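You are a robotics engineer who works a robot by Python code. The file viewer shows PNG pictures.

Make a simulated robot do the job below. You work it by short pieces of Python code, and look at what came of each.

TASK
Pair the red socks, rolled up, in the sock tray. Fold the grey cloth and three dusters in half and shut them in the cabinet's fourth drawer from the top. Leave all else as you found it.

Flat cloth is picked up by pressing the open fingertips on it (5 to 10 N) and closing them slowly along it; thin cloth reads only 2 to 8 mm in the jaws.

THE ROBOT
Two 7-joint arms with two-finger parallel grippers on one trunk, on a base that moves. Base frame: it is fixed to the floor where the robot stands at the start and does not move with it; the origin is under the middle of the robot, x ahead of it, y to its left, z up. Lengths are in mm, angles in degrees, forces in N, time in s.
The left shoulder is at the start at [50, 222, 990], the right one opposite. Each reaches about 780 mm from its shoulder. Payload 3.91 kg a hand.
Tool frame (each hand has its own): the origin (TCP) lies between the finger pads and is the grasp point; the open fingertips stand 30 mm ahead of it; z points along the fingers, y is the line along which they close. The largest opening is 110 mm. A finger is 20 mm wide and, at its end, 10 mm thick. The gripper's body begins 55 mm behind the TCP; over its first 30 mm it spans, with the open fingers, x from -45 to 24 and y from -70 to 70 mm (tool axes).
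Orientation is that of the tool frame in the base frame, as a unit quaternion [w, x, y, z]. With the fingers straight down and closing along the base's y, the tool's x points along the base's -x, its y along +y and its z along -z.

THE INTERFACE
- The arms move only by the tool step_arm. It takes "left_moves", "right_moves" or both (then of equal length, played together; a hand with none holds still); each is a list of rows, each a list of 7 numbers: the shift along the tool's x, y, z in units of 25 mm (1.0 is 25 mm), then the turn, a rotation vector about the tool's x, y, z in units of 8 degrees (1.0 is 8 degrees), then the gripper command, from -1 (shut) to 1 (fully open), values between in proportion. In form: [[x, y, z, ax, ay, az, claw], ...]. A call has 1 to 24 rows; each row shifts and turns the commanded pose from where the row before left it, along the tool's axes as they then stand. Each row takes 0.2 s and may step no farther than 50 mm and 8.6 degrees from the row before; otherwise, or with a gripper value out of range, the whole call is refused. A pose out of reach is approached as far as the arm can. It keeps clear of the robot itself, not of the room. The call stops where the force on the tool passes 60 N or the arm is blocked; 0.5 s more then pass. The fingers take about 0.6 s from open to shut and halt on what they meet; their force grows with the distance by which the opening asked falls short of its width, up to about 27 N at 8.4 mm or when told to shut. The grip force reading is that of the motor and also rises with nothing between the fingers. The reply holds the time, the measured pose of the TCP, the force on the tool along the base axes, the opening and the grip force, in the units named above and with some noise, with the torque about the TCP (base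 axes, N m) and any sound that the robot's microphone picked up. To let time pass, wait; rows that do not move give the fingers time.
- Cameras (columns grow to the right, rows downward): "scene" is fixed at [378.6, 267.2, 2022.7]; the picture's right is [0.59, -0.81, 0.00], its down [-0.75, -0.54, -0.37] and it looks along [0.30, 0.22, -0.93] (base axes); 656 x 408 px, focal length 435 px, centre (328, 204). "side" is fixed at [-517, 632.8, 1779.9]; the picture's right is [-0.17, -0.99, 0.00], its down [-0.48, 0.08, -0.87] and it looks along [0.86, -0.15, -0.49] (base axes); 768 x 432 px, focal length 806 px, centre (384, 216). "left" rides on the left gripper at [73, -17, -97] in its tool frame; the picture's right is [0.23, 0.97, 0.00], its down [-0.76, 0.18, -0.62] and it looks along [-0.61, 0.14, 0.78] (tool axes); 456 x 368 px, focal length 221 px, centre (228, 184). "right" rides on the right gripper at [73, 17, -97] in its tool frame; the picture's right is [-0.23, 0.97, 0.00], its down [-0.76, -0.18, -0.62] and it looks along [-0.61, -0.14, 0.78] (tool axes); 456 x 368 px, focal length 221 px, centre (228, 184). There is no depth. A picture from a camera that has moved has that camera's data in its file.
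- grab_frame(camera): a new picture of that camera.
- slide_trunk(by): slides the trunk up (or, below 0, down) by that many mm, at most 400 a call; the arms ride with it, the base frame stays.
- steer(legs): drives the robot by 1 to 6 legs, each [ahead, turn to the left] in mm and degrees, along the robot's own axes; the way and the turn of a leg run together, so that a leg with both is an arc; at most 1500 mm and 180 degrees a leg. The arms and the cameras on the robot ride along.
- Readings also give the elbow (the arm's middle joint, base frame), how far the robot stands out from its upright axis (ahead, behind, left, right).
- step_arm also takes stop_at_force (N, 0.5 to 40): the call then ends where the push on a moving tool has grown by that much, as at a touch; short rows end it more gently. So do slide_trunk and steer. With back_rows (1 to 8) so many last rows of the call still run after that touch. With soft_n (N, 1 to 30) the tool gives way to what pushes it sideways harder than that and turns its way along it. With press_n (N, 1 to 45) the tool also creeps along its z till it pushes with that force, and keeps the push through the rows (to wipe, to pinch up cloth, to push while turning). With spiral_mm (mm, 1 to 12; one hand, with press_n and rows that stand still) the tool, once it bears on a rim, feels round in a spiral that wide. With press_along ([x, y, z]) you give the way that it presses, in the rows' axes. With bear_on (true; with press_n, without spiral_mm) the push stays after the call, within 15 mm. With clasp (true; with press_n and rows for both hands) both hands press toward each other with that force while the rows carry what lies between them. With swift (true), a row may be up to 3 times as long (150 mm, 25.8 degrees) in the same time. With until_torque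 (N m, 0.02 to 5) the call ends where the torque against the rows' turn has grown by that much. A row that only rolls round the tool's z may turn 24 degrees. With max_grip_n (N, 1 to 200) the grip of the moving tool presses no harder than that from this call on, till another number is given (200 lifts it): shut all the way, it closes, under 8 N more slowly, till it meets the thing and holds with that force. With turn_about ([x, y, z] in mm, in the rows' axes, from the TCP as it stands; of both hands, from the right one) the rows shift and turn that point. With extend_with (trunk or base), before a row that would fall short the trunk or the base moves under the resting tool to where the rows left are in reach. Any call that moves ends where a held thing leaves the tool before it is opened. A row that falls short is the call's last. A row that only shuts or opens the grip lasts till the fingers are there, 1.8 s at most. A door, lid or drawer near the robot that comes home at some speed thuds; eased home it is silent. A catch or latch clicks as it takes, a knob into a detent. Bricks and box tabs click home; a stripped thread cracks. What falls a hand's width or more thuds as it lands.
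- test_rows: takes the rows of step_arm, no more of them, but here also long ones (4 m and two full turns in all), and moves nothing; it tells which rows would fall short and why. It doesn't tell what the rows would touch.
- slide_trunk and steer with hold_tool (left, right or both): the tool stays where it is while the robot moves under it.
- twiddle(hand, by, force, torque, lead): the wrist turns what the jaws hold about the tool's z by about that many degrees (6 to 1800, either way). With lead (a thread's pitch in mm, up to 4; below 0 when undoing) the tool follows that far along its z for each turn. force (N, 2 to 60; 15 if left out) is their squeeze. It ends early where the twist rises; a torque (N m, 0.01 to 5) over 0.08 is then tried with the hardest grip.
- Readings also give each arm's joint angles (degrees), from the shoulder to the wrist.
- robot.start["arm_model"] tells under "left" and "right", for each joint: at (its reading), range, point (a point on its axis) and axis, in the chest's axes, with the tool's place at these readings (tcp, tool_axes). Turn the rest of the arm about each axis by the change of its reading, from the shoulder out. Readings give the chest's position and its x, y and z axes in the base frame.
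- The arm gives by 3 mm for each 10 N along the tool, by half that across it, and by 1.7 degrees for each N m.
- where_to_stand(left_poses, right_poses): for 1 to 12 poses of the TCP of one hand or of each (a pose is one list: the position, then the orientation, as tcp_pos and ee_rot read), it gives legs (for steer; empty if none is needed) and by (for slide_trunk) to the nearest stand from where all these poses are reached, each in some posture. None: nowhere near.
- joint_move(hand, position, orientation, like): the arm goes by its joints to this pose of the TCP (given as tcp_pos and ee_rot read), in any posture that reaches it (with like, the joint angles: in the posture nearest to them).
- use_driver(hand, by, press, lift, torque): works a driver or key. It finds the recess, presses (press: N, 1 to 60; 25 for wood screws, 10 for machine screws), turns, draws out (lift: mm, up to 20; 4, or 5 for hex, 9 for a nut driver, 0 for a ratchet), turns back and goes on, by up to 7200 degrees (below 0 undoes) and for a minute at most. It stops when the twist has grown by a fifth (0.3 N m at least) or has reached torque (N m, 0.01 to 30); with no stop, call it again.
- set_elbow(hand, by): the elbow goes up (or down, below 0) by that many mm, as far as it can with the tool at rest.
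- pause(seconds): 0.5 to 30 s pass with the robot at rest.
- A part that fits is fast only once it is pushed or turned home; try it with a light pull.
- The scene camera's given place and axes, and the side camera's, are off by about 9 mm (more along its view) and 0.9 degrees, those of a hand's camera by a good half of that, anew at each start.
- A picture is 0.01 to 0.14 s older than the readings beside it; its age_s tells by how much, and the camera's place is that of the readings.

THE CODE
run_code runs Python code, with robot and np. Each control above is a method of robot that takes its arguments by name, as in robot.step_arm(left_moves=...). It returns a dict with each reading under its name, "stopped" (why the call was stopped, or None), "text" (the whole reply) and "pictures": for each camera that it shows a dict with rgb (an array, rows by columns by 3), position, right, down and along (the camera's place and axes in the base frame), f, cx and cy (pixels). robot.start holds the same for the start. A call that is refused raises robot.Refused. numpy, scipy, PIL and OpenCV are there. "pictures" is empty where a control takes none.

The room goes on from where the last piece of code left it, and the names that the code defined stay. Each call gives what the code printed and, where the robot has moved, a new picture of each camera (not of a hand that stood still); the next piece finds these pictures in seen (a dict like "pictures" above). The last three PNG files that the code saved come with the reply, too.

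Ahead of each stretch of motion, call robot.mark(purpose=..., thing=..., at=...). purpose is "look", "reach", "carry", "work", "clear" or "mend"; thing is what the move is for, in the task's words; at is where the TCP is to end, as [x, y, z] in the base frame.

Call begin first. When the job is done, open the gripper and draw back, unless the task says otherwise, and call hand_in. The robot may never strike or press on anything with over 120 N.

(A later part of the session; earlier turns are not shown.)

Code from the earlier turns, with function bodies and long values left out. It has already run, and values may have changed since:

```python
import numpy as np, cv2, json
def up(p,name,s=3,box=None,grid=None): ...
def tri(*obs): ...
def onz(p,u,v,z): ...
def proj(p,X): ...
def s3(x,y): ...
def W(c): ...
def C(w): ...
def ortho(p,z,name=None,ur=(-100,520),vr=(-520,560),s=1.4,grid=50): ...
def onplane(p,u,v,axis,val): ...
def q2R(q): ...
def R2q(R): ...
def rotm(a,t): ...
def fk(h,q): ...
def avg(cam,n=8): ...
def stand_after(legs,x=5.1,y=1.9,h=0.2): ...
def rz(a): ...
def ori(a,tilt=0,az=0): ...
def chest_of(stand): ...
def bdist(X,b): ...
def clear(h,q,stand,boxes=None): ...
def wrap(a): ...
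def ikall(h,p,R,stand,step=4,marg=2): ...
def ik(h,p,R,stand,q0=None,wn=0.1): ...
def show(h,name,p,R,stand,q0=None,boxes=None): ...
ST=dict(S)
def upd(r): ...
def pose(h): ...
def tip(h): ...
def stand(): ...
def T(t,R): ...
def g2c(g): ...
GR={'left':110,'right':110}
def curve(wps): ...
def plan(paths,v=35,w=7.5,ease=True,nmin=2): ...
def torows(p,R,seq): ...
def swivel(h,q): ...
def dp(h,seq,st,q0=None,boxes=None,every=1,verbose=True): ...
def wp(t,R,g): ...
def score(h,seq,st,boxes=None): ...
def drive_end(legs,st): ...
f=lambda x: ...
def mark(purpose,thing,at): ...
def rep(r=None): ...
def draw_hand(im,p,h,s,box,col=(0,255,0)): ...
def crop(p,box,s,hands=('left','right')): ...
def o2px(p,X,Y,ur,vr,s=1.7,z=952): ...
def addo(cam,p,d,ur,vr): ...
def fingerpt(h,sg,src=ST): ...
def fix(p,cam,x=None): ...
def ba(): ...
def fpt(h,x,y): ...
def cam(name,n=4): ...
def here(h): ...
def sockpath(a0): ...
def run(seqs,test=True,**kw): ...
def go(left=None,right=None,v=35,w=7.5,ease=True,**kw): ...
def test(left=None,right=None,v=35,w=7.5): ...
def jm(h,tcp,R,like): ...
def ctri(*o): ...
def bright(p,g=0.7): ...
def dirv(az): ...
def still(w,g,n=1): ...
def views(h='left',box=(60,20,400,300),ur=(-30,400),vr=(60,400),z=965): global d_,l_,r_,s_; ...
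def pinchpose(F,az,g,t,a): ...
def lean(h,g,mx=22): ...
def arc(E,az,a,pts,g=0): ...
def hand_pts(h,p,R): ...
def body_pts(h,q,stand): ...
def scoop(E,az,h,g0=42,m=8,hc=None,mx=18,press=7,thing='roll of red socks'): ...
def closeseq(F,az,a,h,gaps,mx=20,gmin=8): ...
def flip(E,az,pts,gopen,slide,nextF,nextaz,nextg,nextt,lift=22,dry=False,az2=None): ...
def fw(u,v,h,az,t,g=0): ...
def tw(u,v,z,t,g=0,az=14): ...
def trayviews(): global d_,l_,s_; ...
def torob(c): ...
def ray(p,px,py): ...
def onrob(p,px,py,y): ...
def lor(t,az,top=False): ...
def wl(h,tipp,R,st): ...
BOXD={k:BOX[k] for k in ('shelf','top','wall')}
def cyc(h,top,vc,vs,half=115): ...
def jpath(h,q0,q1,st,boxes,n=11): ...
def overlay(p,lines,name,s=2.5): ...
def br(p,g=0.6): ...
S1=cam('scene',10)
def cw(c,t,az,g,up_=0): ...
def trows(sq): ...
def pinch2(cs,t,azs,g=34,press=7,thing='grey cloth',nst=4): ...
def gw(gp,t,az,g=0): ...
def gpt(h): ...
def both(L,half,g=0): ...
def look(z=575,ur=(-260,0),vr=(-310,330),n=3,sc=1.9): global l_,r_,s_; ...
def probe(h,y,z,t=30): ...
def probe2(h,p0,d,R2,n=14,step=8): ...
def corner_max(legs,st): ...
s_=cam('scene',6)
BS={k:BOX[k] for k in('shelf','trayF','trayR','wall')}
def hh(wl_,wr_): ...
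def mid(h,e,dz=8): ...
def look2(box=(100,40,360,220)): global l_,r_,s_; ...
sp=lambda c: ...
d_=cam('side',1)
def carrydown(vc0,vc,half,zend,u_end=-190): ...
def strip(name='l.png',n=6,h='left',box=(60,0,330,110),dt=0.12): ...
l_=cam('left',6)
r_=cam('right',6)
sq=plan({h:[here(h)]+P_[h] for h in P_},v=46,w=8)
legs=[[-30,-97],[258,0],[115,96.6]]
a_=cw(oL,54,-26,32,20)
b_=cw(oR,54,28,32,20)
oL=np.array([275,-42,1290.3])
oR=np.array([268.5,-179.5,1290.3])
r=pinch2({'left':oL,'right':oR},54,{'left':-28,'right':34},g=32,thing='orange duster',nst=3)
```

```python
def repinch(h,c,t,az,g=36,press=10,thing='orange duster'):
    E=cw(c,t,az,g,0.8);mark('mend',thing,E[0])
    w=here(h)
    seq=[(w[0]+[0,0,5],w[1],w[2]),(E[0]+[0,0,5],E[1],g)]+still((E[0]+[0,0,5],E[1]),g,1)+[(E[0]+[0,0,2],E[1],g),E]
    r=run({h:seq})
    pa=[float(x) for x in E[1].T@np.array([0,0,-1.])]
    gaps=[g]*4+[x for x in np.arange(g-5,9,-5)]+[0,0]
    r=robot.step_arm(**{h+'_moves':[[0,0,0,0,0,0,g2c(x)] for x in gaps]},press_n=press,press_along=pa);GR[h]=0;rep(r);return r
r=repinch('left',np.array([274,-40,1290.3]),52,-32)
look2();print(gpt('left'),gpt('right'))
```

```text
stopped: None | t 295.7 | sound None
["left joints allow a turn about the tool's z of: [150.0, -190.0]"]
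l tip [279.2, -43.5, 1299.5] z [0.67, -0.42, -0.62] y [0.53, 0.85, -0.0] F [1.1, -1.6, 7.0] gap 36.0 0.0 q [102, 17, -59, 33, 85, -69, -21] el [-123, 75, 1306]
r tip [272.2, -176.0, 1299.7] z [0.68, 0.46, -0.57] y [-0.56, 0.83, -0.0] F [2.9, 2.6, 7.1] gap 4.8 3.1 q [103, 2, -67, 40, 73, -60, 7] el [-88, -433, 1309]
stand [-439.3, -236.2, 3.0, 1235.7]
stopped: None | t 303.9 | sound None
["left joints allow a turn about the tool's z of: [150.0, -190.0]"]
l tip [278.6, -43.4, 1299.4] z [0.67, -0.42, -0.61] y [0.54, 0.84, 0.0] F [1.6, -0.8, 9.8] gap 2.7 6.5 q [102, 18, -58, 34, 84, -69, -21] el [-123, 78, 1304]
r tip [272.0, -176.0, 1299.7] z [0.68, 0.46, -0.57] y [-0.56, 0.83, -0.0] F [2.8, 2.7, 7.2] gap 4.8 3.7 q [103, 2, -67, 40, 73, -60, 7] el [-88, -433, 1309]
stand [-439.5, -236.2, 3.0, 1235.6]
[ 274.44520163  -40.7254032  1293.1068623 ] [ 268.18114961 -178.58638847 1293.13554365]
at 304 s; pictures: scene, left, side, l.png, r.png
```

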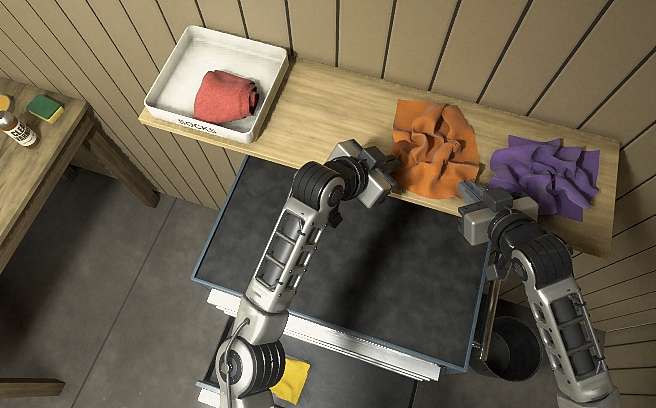

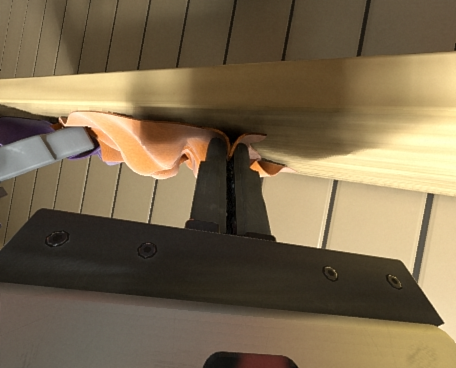

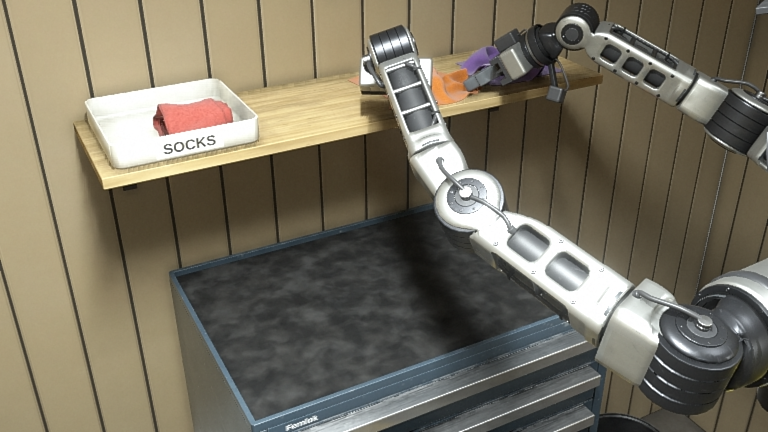

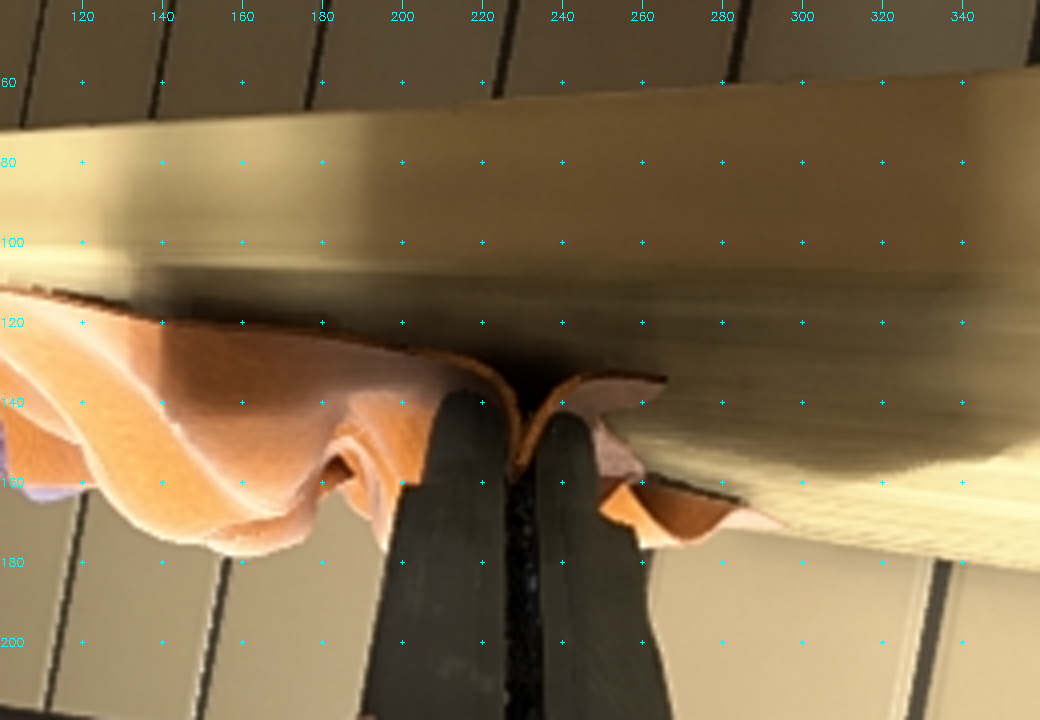

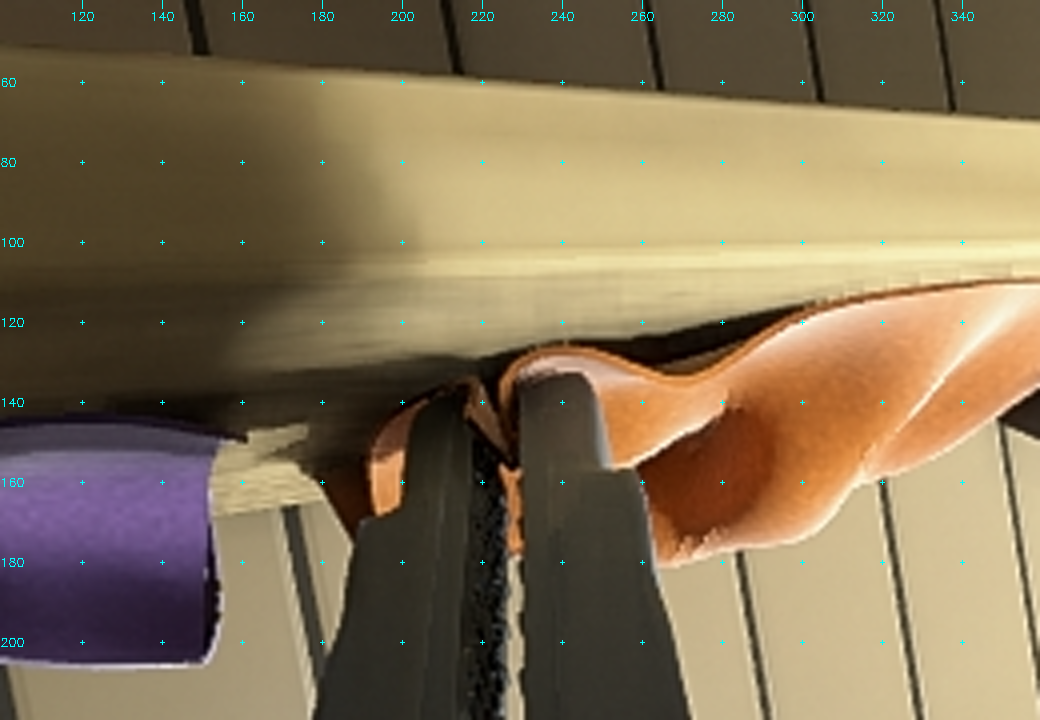

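```python
mark('carry','orange duster',(-190,-140,820))
def liftoff(cL,cR,tL,tR,aL,aR,vc,half,yl=-30,yr=22):
    L=[gw((cL[0],cL[1],cL[2]+4),tL,aL),gw((cL[0]-10,cL[1]+3,1328),tL+1,aL),gw((205,vc+half-6,1400),56,(aL+yl)/2),gw((130,vc+half-2,1440),58,yl),gw((50,vc+half,1420),57,yl)]
    R_=[gw((cR[0],cR[1],cR[2]+4),tR,aR),gw((cR[0]-8,cR[1]+1,1328),tR+1,aR),gw((203,vc-half+6,1400),56,(aR+yr)/2),gw((130,vc-half+2,1440),58,yr),gw((50,vc-half,1420),57,yr)]
    first={'left':[L[0]]*2,'right':[R_[0]]*2}
    sq=plan({'left':L,'right':R_},v=26)
    return run({h:first[h]+sq[h] for h in sq})
r=liftoff(gpt('left'),gpt('right'),52,54,-32,34,-108,84,-28,20)
def look3():
    global l_,r_,d_
    l_=cam('left',1);r_=cam('right',1);d_=cam('side',1)
    up(l_,'l.png',3,box=(0,0,456,200),grid=20);up(r_,'r.png',3,box=(0,0,456,200),grid=20);up(d_,'d.png',3,box=(380,10,700,300),grid=20)
look3()
```

```text
stopped: None | t 307.4 | sound None
["left joints allow a turn about the tool's z of: [190.0, -150.0]", "right joints allow a turn about the tool's z of: [130.0, -230.0]"]
l tip [56.4, -27.5, 1421.1] z [0.74, -0.39, -0.55] y [0.46, 0.89, -0.0] F [0.2, -3.5, 3.8] gap 3.1 7.1 q [110, 47, -52, 94, 88, -87, 21] el [-213, 206, 1319]
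r tip [57.0, -188.2, 1424.0] z [0.78, 0.28, -0.56] y [-0.34, 0.94, 0.0] F [4.1, 3.5, 1.6] gap 2.4 27.0 q [122, 14, -66, 86, 71, -92, 55] el [-129, -496, 1396]
stand [-438.1, -236.2, 3.0, 1235.3]
at 309 s; pictures: scene, right, left, side, l.png, r.png, d.png
```

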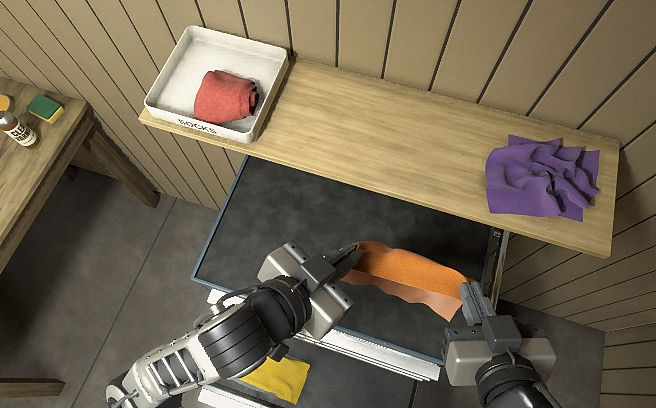

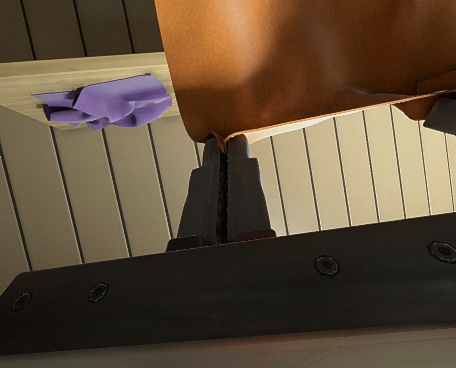

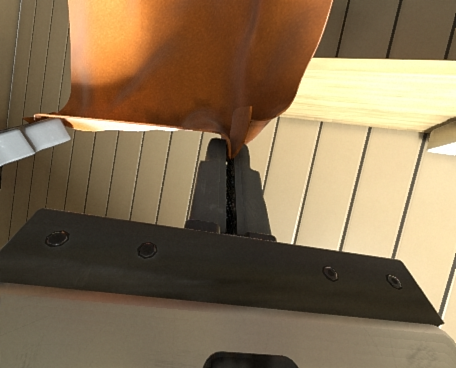

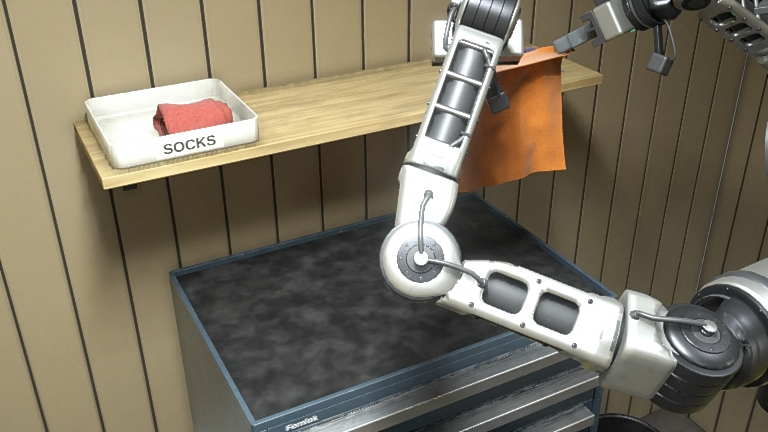

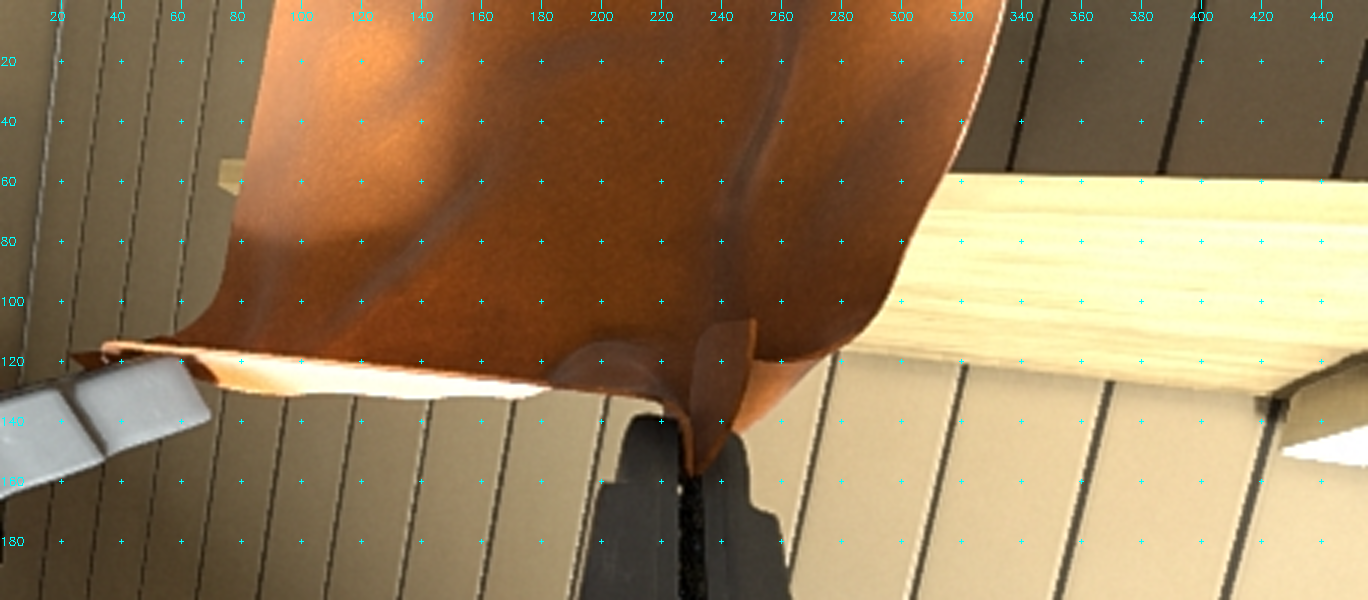

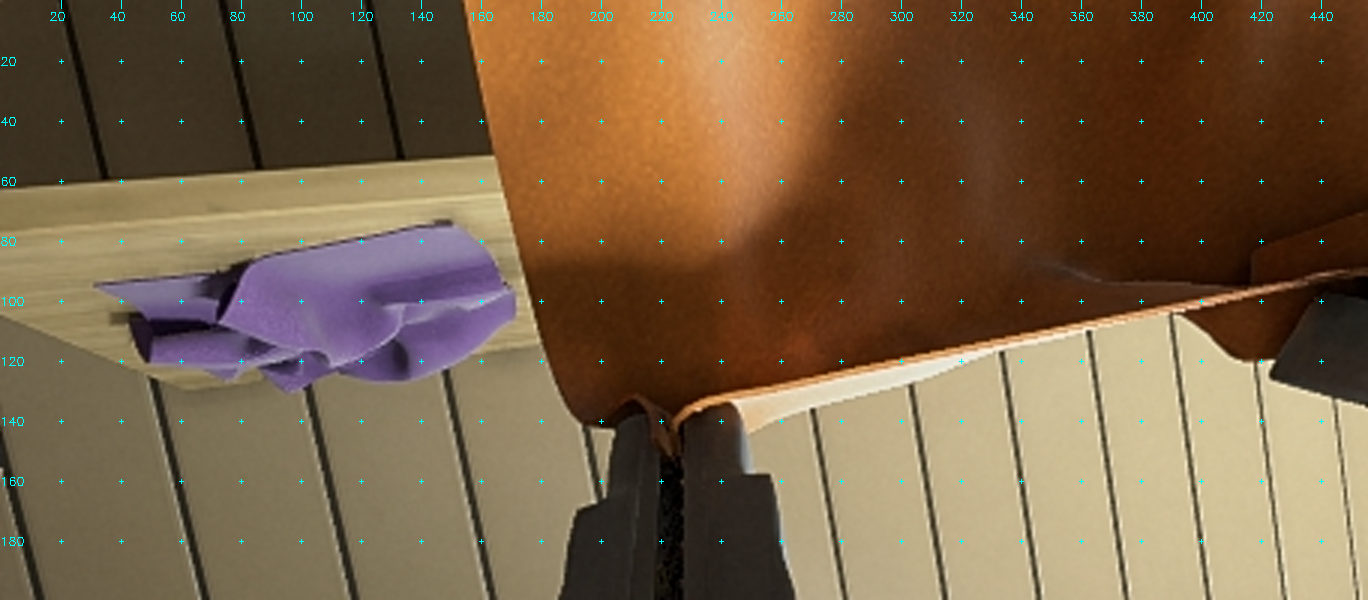

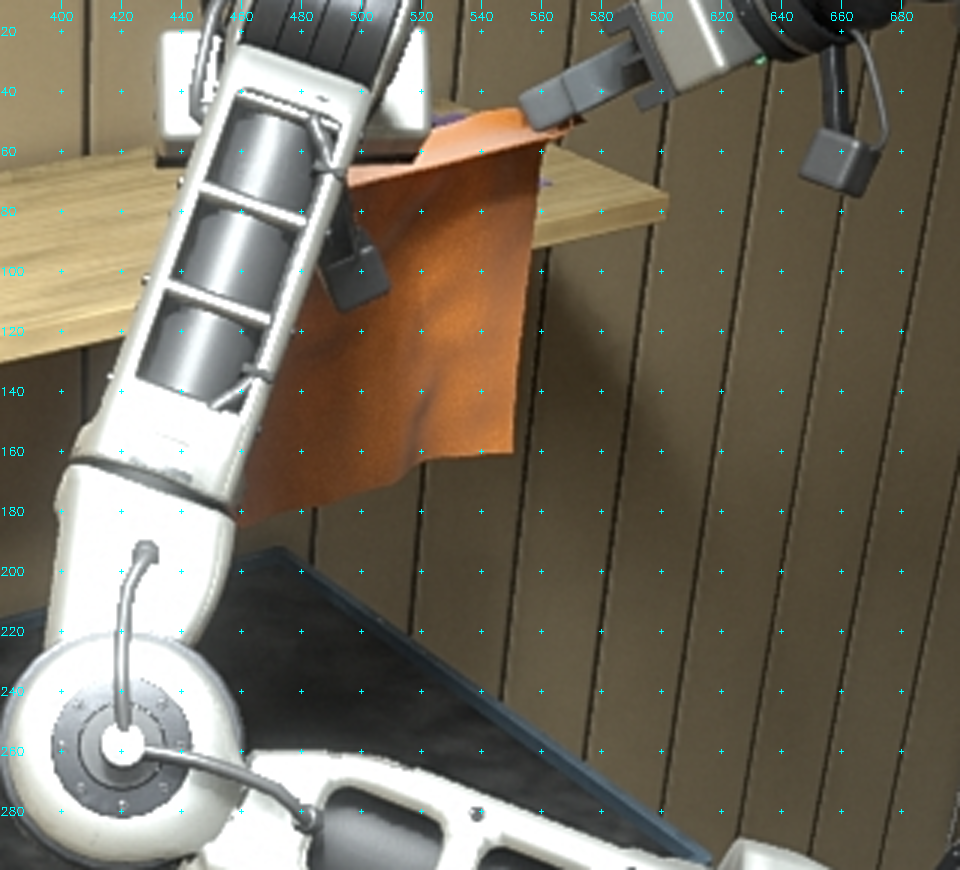

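```python
print(onplane(d_,550.5,160,1,-222).round(),gpt('left').round(1),gpt('right').round(1))
r=robot.steer(legs=[[-92,5]]);rep(r)
def both2(L,half,yl,yr,g=0):
    o={'left':[],'right':[]}
    for x in L:
        o['left'].append(gw((x[0],x[1]+half,x[2]),x[3],yl,g));o['right'].append(gw((x[0],x[1]-half,x[2]),x[3],yr,g))
    return o
vc0=(gpt('left')[1]+gpt('right')[1])/2;vc=-138;HALF=80.5
P_=both2([(-88,vc0*.7+vc*.3,1300,44),(-125,vc0*.3+vc*.7,1130,28),(-165,vc,950,22),(-193,vc,815,22)],HALF,-26,22)
sq=plan({h:[here(h)]+P_[h] for h in P_},v=34)
F_=both2([(-176,vc,782,25),(-72,vc,678,38),(-140,vc,625,20),(-170,vc,584,7)],HALF,-26,22)
sf=plan({h:[P_[h][-1]]+F_[h] for h in P_},v=30)
for h in sq: dp(h,sq[h]+sf[h],stand(),np.array(ST[h+'_joint angles']),BOXD,every=6)
print('hh',min(hh(a,b) for a,b in zip(sq['left']+sf['left'],sq['right']+sf['right'])))
trows({h:sq[h]+sf[h] for h in sq})
```

```text
[  90. -222. 1219.] [  52.5  -25.5 1414.4] [  52.8 -189.7 1417.3]
stopped: None | t 313.0 | sound None
l tip [-54.0, 5.9, 1421.7] z [0.77, -0.32, -0.55] y [0.38, 0.92, -0.0] F [0.8, -3.0, 3.2] gap 3.1 6.2 q [110, 47, -52, 93, 89, -87, 20] el [-343, 215, 1319]
r tip [-39.4, -154.1, 1424.1] z [0.75, 0.35, -0.56] y [-0.42, 0.91, 0.0] F [2.5, 4.7, 0.6] gap 2.4 26.7 q [122, 14, -66, 86, 71, -92, 55] el [-198, -476, 1396]
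stand [-529.1, -244.7, 8.0, 1235.3]
0 [-81, 12, 1421] [109, 48, -54, 96, 90, -87, 21] sw 60 {}
6 [-117, -23, 1238] [86, 50, -51, 117, 86, -94, 30] sw 66 {}
12 [-154, -51, 1050] [54, 47, -51, 129, 63, -94, 34] sw 64 {}
18 [-193, -56, 860] [22, 46, -56, 121, 33, -73, 27] sw 61 {}
24 [-112, -53, 748] [22, 35, -60, 88, 27, -40, 19] sw 62 {'handles': 41}
30 [-162, -59, 625] [24, 19, -64, 59, 34, -49, 8] sw 55 {'dfront': 22}
31 [-166, -59, 615] [25, 16, -65, 54, 35, -50, 7] sw 54 {'dfront': 13}
max joint step 9.0 min clear {'shelf': (306, 6), 'top': (49, 26), 'wall': (521, 26), 'handles': (17, 26), 'blue': (410, 31), 'dfront': (13, 31), 'dL': (289, 27), 'dR': (150, 31), 'dfloor': (94, 31)}
0 [-69, -167, 1423] [119, 14, -65, 89, 71, -95, 57] sw 88 {}
6 [-119, -192, 1238] [103, 20, -71, 112, 76, -100, 76] sw 87 {}
12 [-154, -216, 1050] [79, 24, -82, 124, 60, -95, 82] sw 80 {}
18 [-194, -220, 860] [50, 24, -92, 116, 27, -85, 79] sw 67 {}
24 [-112, -222, 748] [39, 22, -91, 87, 6, -58, 77] sw 67 {'handles': 46}
30 [-161, -218, 625] [33, 5, -89, 52, 32, -49, 54] sw 61 {'dfront': 22, 'dR': 35}
31 [-166, -217, 615] [33, 2, -88, 46, 36, -49, 49] sw 61 {'dfront': 13, 'dR': 26}
max joint step 10.0 min clear {'shelf': (313, 6), 'top': (54, 26), 'wall': (526, 26), 'handles': (23, 26), 'blue': (122, 26), 'dfront': (13, 31), 'dL': (449, 31), 'dR': (26, 31), 'dfloor': (94, 31)}
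hh 6
32 rows: every row is in reach
at 314 s; pictures: scene, right, left, side
```

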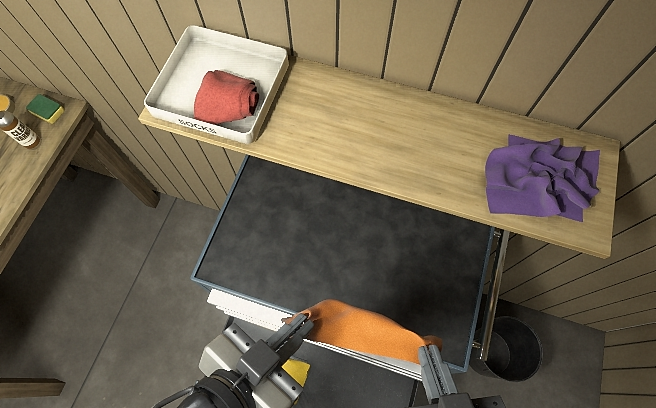

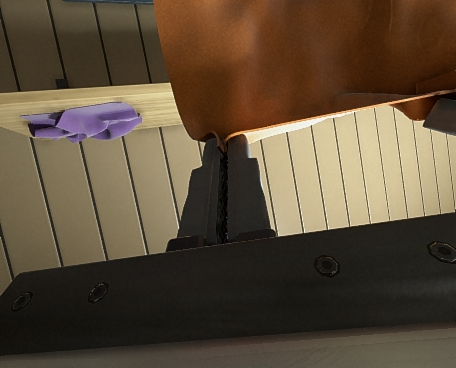

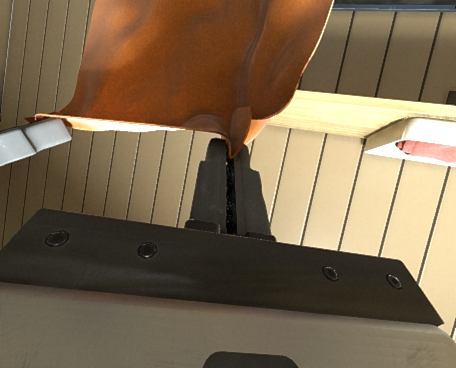

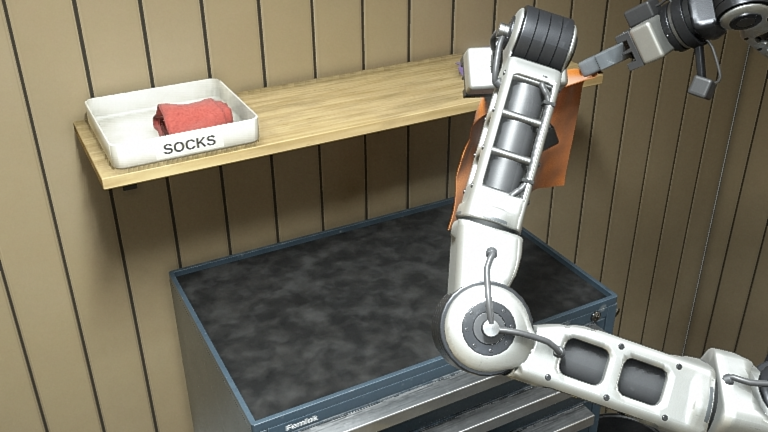

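```python
def gw2(gp,t,az,roll,g=0):
    R=rotm([1,0,0],np.radians(roll))@lor(t,az);return wp(np.array(gp,float)-8*R[:,0],R,g)
def both2(L,half,yl,yr,g=0):
    o={'left':[],'right':[]}
    for x in L:
        ro=x[4] if len(x)>4 else 0
        o['left'].append(gw2((x[0],x[1]+half,x[2]),x[3],yl,-ro,g));o['right'].append(gw2((x[0],x[1]-half,x[2]),x[3],yr,ro,g))
    return o
P_=both2([(-88,vc0*.7+vc*.3,1300,44,0),(-125,vc0*.3+vc*.7,1130,28,3),(-165,vc,950,22,5),(-193,vc,815,22,5)],HALF,-26,22)
sq=plan({h:[here(h)]+P_[h] for h in P_},v=34)
F_=both2([(-176,vc,782,25,5),(-72,vc,678,38,3),(-140,vc,625,20,5),(-170,vc,584,7,7)],HALF,-26,22)
sf=plan({h:[P_[h][-1]]+F_[h] for h in P_},v=30)
for h in sq: dp(h,sq[h]+sf[h],stand(),np.array(ST[h+'_joint angles']),BOXD,verbose=False)
m=min(hh(a,b) for a,b in zip(sq['left']+sf['left'],sq['right']+sf['right']));print('hh',m)
trows({h:sq[h]+sf[h] for h in sq})
if m>15:
    r=run(sq)
    look(z=575,n=1);print(gpt('left').round(),gpt('right').round())
```

```text
max joint step 9.0 min clear {'shelf': (306, 6), 'top': (49, 26), 'wall': (521, 26), 'handles': (17, 26), 'blue': (421, 31), 'dfront': (17, 31), 'dL': (282, 30), 'dR': (164, 31), 'dfloor': (85, 31)}
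max joint step 11.0 min clear {'shelf': (312, 6), 'top': (54, 26), 'wall': (526, 26), 'handles': (24, 26), 'blue': (117, 27), 'dfront': (17, 31), 'dL': (461, 31), 'dR': (19, 31), 'dfloor': (85, 31)}
hh 23
32 rows: every row is in reach
stopped: None | t 322.5 | sound None
["left joints allow a turn about the tool's z of: [260.0, -200.0]", "right joints allow a turn about the tool's z of: [140.0, -310.0]"]
l tip [-187.2, -60.4, 818.7] z [0.34, -0.25, -0.91] y [0.44, 0.9, -0.08] F [0.1, -1.3, 1.7] gap 2.7 6.3 q [48, 54, -89, 119, 38, -53, 44] el [-402, 230, 1109]
r tip [-185.5, -215.7, 819.0] z [0.35, 0.22, -0.91] y [-0.37, 0.92, 0.08] F [1.5, 0.5, 1.3] gap 2.4 26.7 q [61, 25, -108, 116, 28, -72, 93] el [-197, -534, 1096]
stand [-529.6, -244.8, 8.0, 1235.2]
[-194.  -57.  815.] [-192. -218.  816.]
at 323 s; pictures: scene, right, left, side, o.png, l.png, r.png
```

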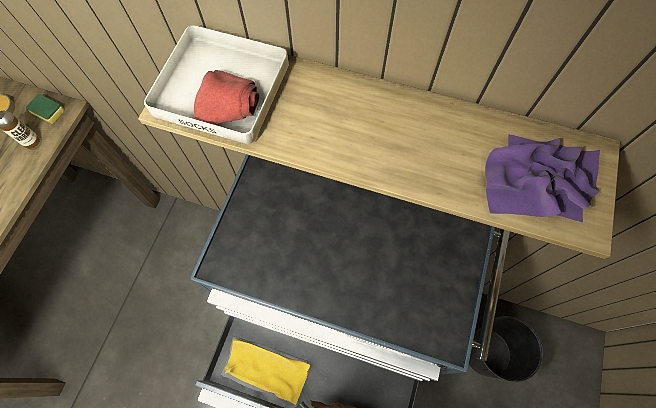

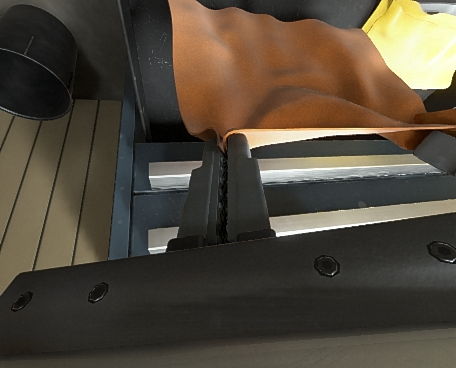

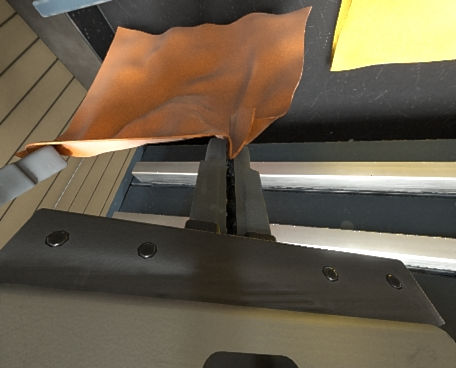

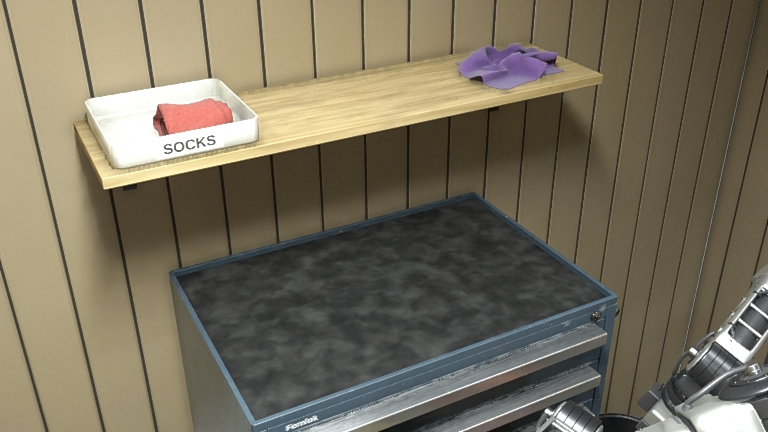

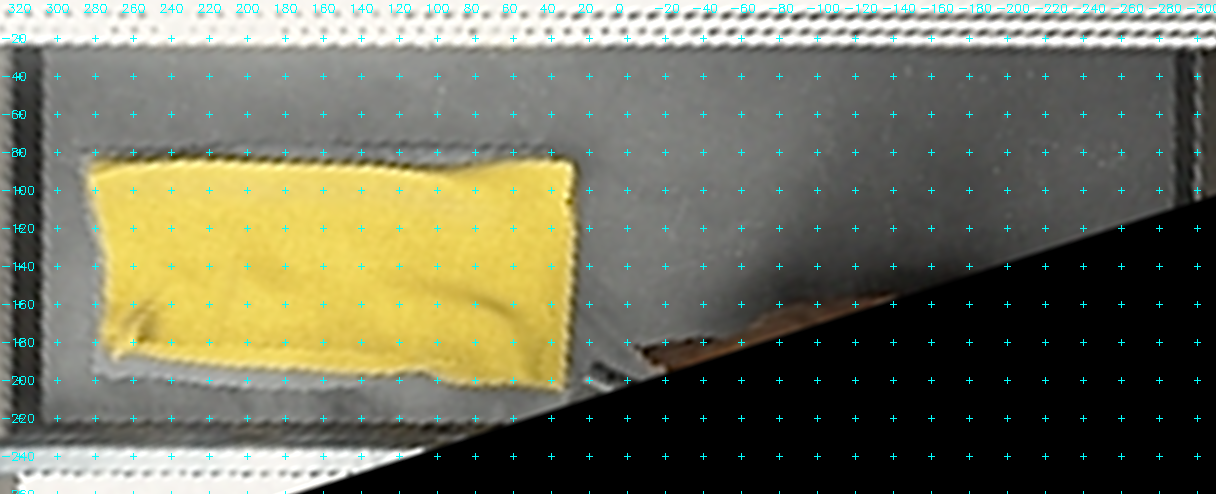

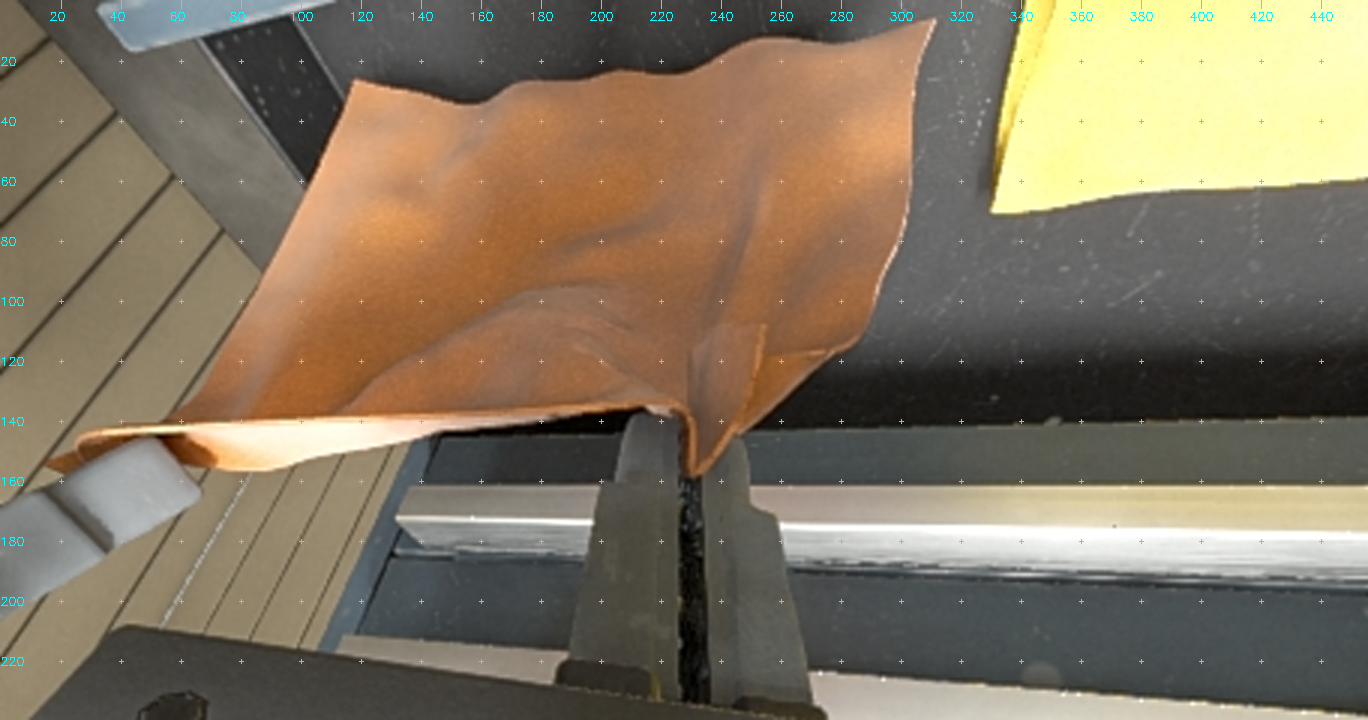

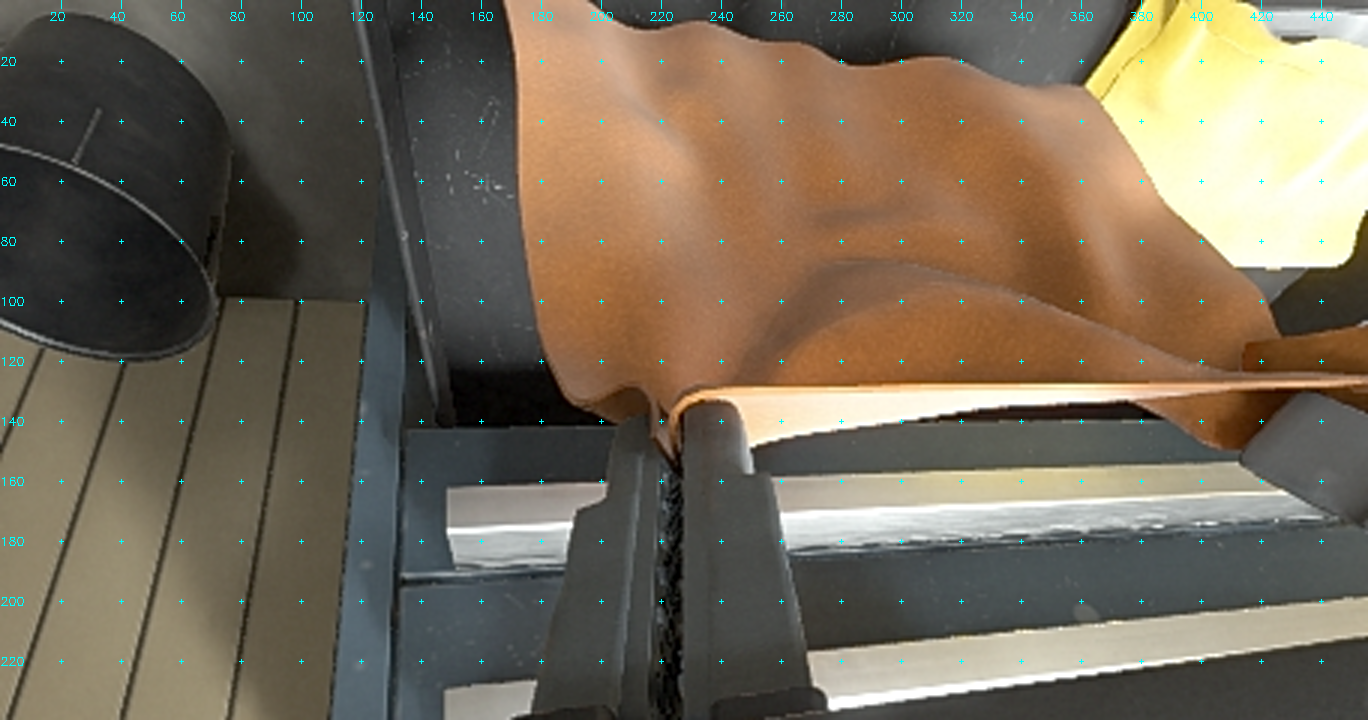

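```python
l_=cam('left',2);r_=cam('right',2);up(l_,'l.png',3,box=(80,0,340,80),grid=10);up(r_,'r.png',3,box=(150,0,410,80),grid=10)
print(ctri((l_,311,6),(r_,361,28)),ctri((l_,252,12),(r_,316,18)),ctri((l_,156,34),(r_,217,9)))
print([onplane(l_,117.5,26,1,v).round().tolist() for v in (-255,-245,-235)])
```

```text
(array([-178.,   -6.,  621.]), [0.4, 0.4]) (array([-180.,  -69.,  613.]), [0.6, 0.6]) (array([-179., -193.,  620.]), [0.8, 0.8])
[[-190.0, -255.0, 601.0], [-195.0, -245.0, 614.0], [-200.0, -235.0, 627.0]]
at 323 s; pictures: l.png, r.png
```

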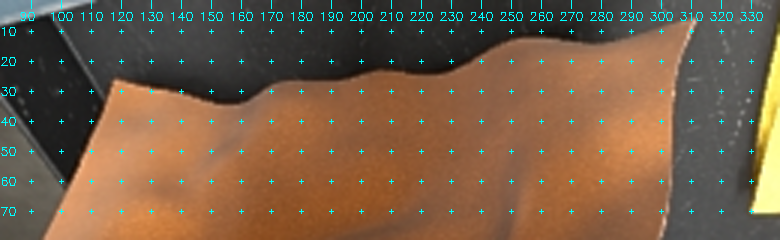

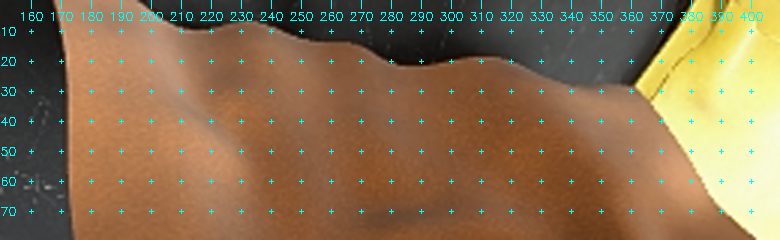

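```python
mark('work','orange duster',(-160,-138,612))
r=go(**both2([(-193,vc,790,22,5),(-186,vc,771,23,5),(-154,vc,741,27,5),(-73,vc,662,38,3)],HALF,-26,22),v=20)
if r and not r['stopped']:
    r=go(**both2([(-112,vc,642,29,4),(-152,vc,610,15,6)],HALF,-26,22),v=18)
look(z=574)
```

```text
stopped: None | t 325.8 | sound None
["left joints allow a turn about the tool's z of: [320.0, -220.0]", "right joints allow a turn about the tool's z of: [140.0, -310.0]"]
l tip [-67.2, -59.9, 667.2] z [0.55, -0.31, -0.77] y [0.44, 0.9, -0.05] F [-0.2, -2.4, 2.9] gap 2.7 6.2 q [37, 30, -87, 66, 26, -14, 38] el [-368, 137, 1024]
r tip [-67.9, -216.5, 667.3] z [0.57, 0.28, -0.78] y [-0.38, 0.92, 0.06] F [0.6, 1.4, 1.9] gap 2.4 26.6 q [46, 16, -108, 68, -1, -40, 99] el [-239, -491, 1027]
stand [-529.6, -244.8, 8.0, 1235.6]
stopped: None | t 328.3 | sound None
["left joints allow a turn about the tool's z of: [250.0, -200.0]", "right joints allow a turn about the tool's z of: [150.0, -280.0]"]
l tip [-146.1, -60.8, 611.4] z [0.23, -0.21, -0.95] y [0.44, 0.9, -0.09] F [-0.0, -1.4, 2.9] gap 2.7 6.4 q [45, 26, -105, 63, 54, -26, 28] el [-337, 119, 1035]
r tip [-144.9, -215.1, 612.2] z [0.25, 0.19, -0.95] y [-0.37, 0.93, 0.09] F [2.9, 2.4, 3.3] gap 2.4 26.9 q [47, 9, -116, 62, 35, -37, 80] el [-237, -457, 1026]
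stand [-529.6, -244.8, 8.0, 1234.9]
at 328 s; pictures: scene, right, left, side, o.png, l.png, r.png
```

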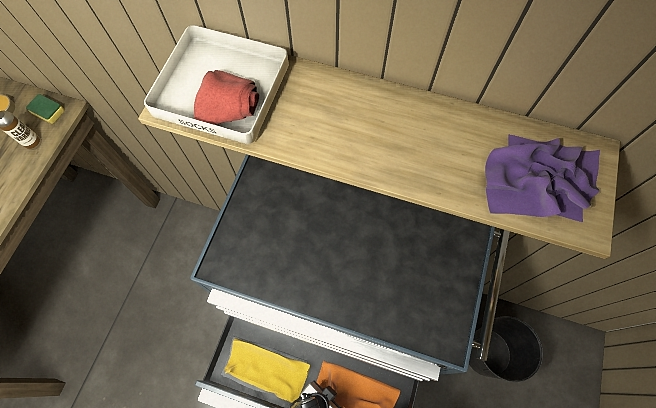

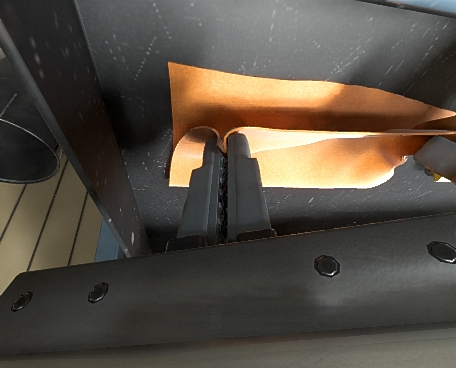

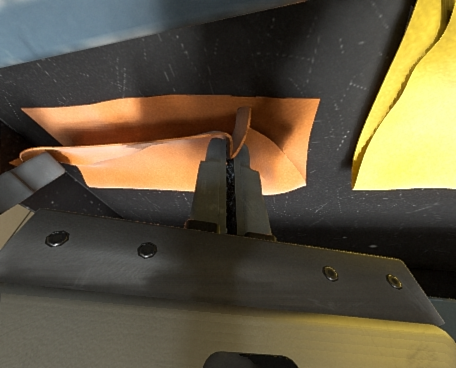

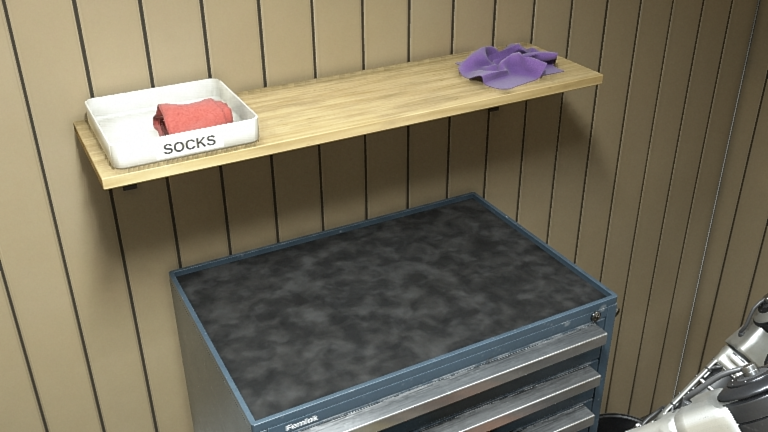

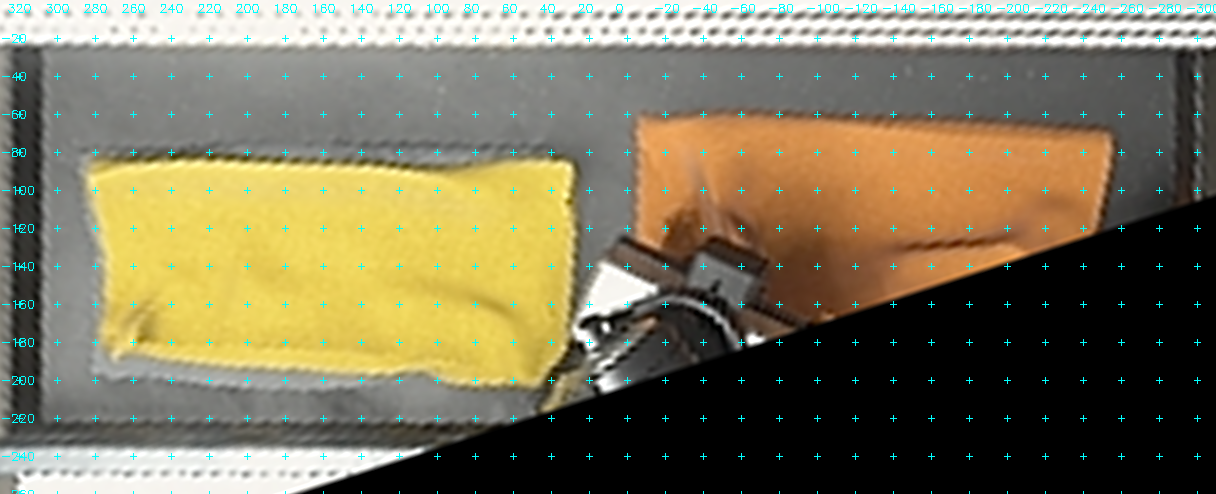

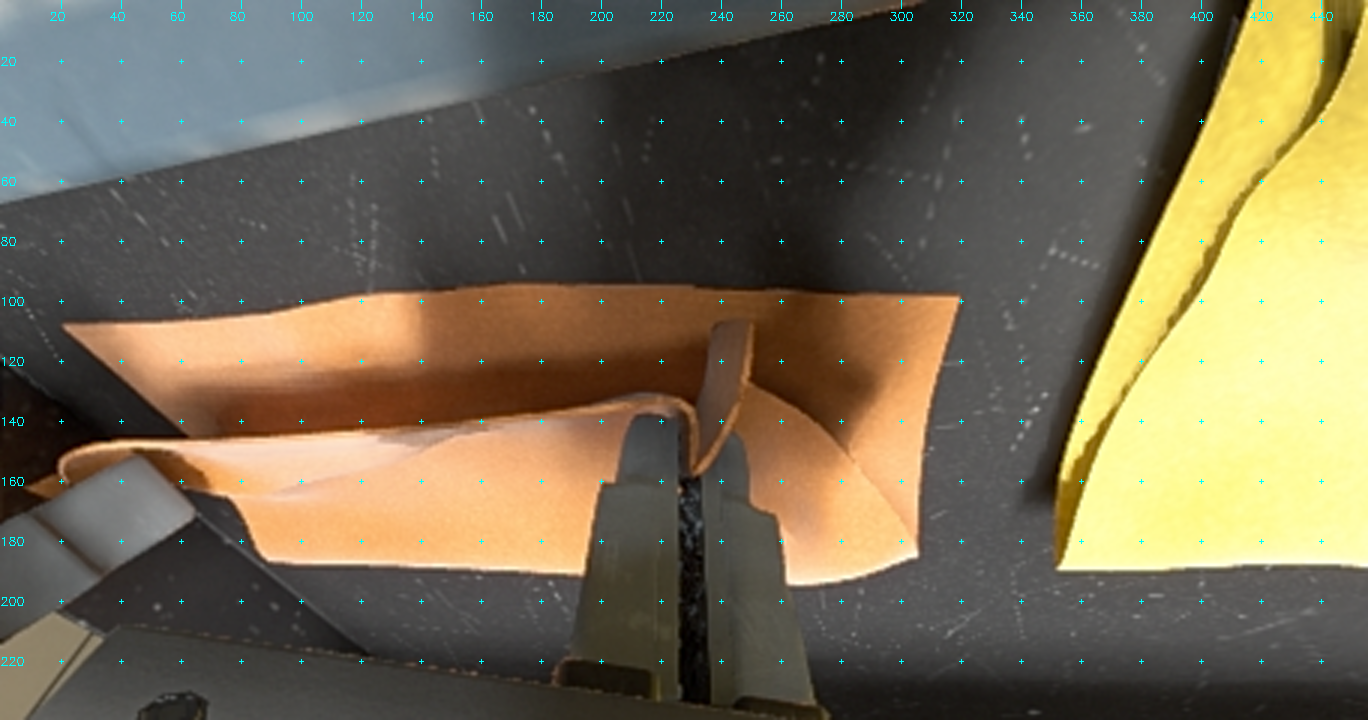

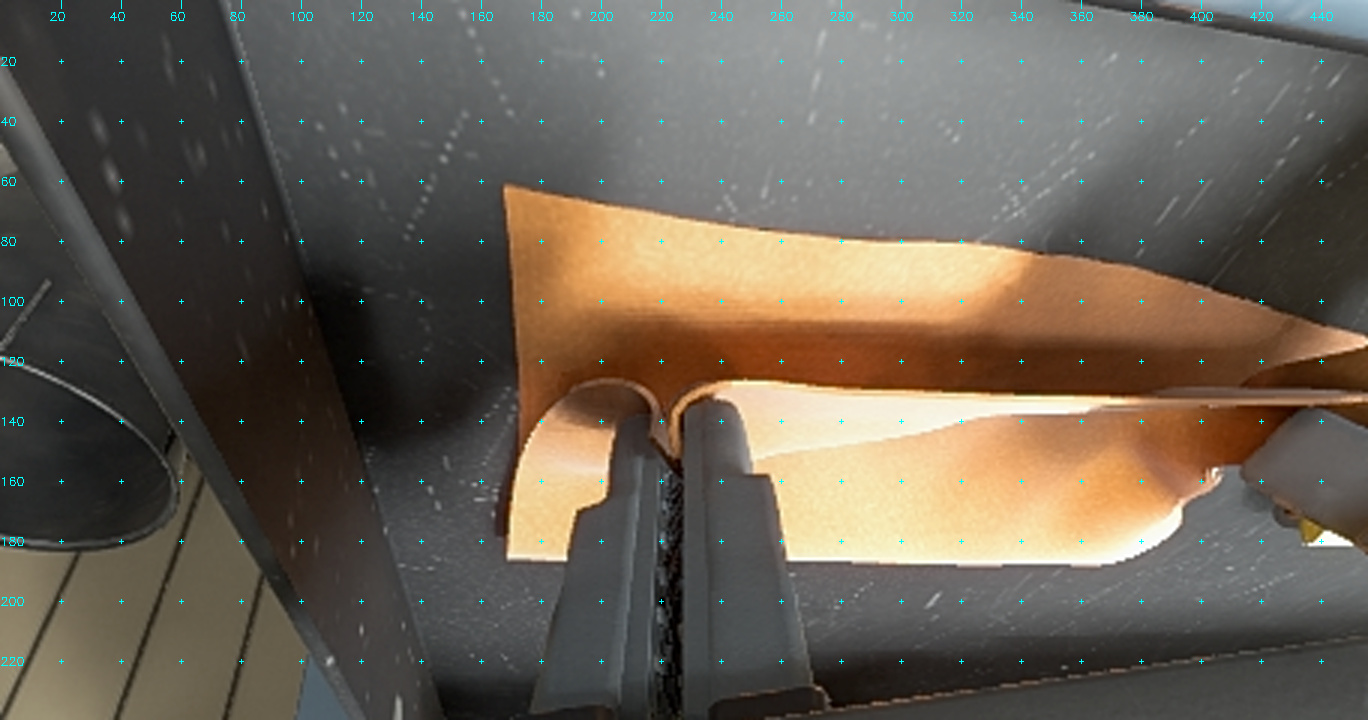

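```python
print('L',C(onz(l_,319,98,572.5)).round(),'R',C(onz(r_,167.5,61,572.5)).round(),C(onz(l_,20,107,572.5)).round(),'mid',[C(onz(l_,*x,572.5)).round().tolist() for x in [(260,96),(200,94),(130,97)]])
print(gpt('left').round(),gpt('right').round())
print('crease',ctri((l_,305.5,185),(s_,*proj(s_,W((-63,-6,574))))),ctri((r_,168.5,186),(s_,*proj(s_,W((-70,-254,574))))))
```

```text
L [-154.   -3.  572.] R [-176. -249.  572.] [-178. -250.  572.] mid [[-161.0, -41.0, 572.0], [-168.0, -83.0, 572.0], [-173.0, -138.0, 572.0]]
[-153.  -58.  609.] [-152. -218.  610.]
crease (array([-63.,  -7., 577.]), [0.5, 0.5]) (array([ -70., -254.,  582.]), [0.7, 0.7])
at 328 s; pictures: none, as the robot has not moved
```

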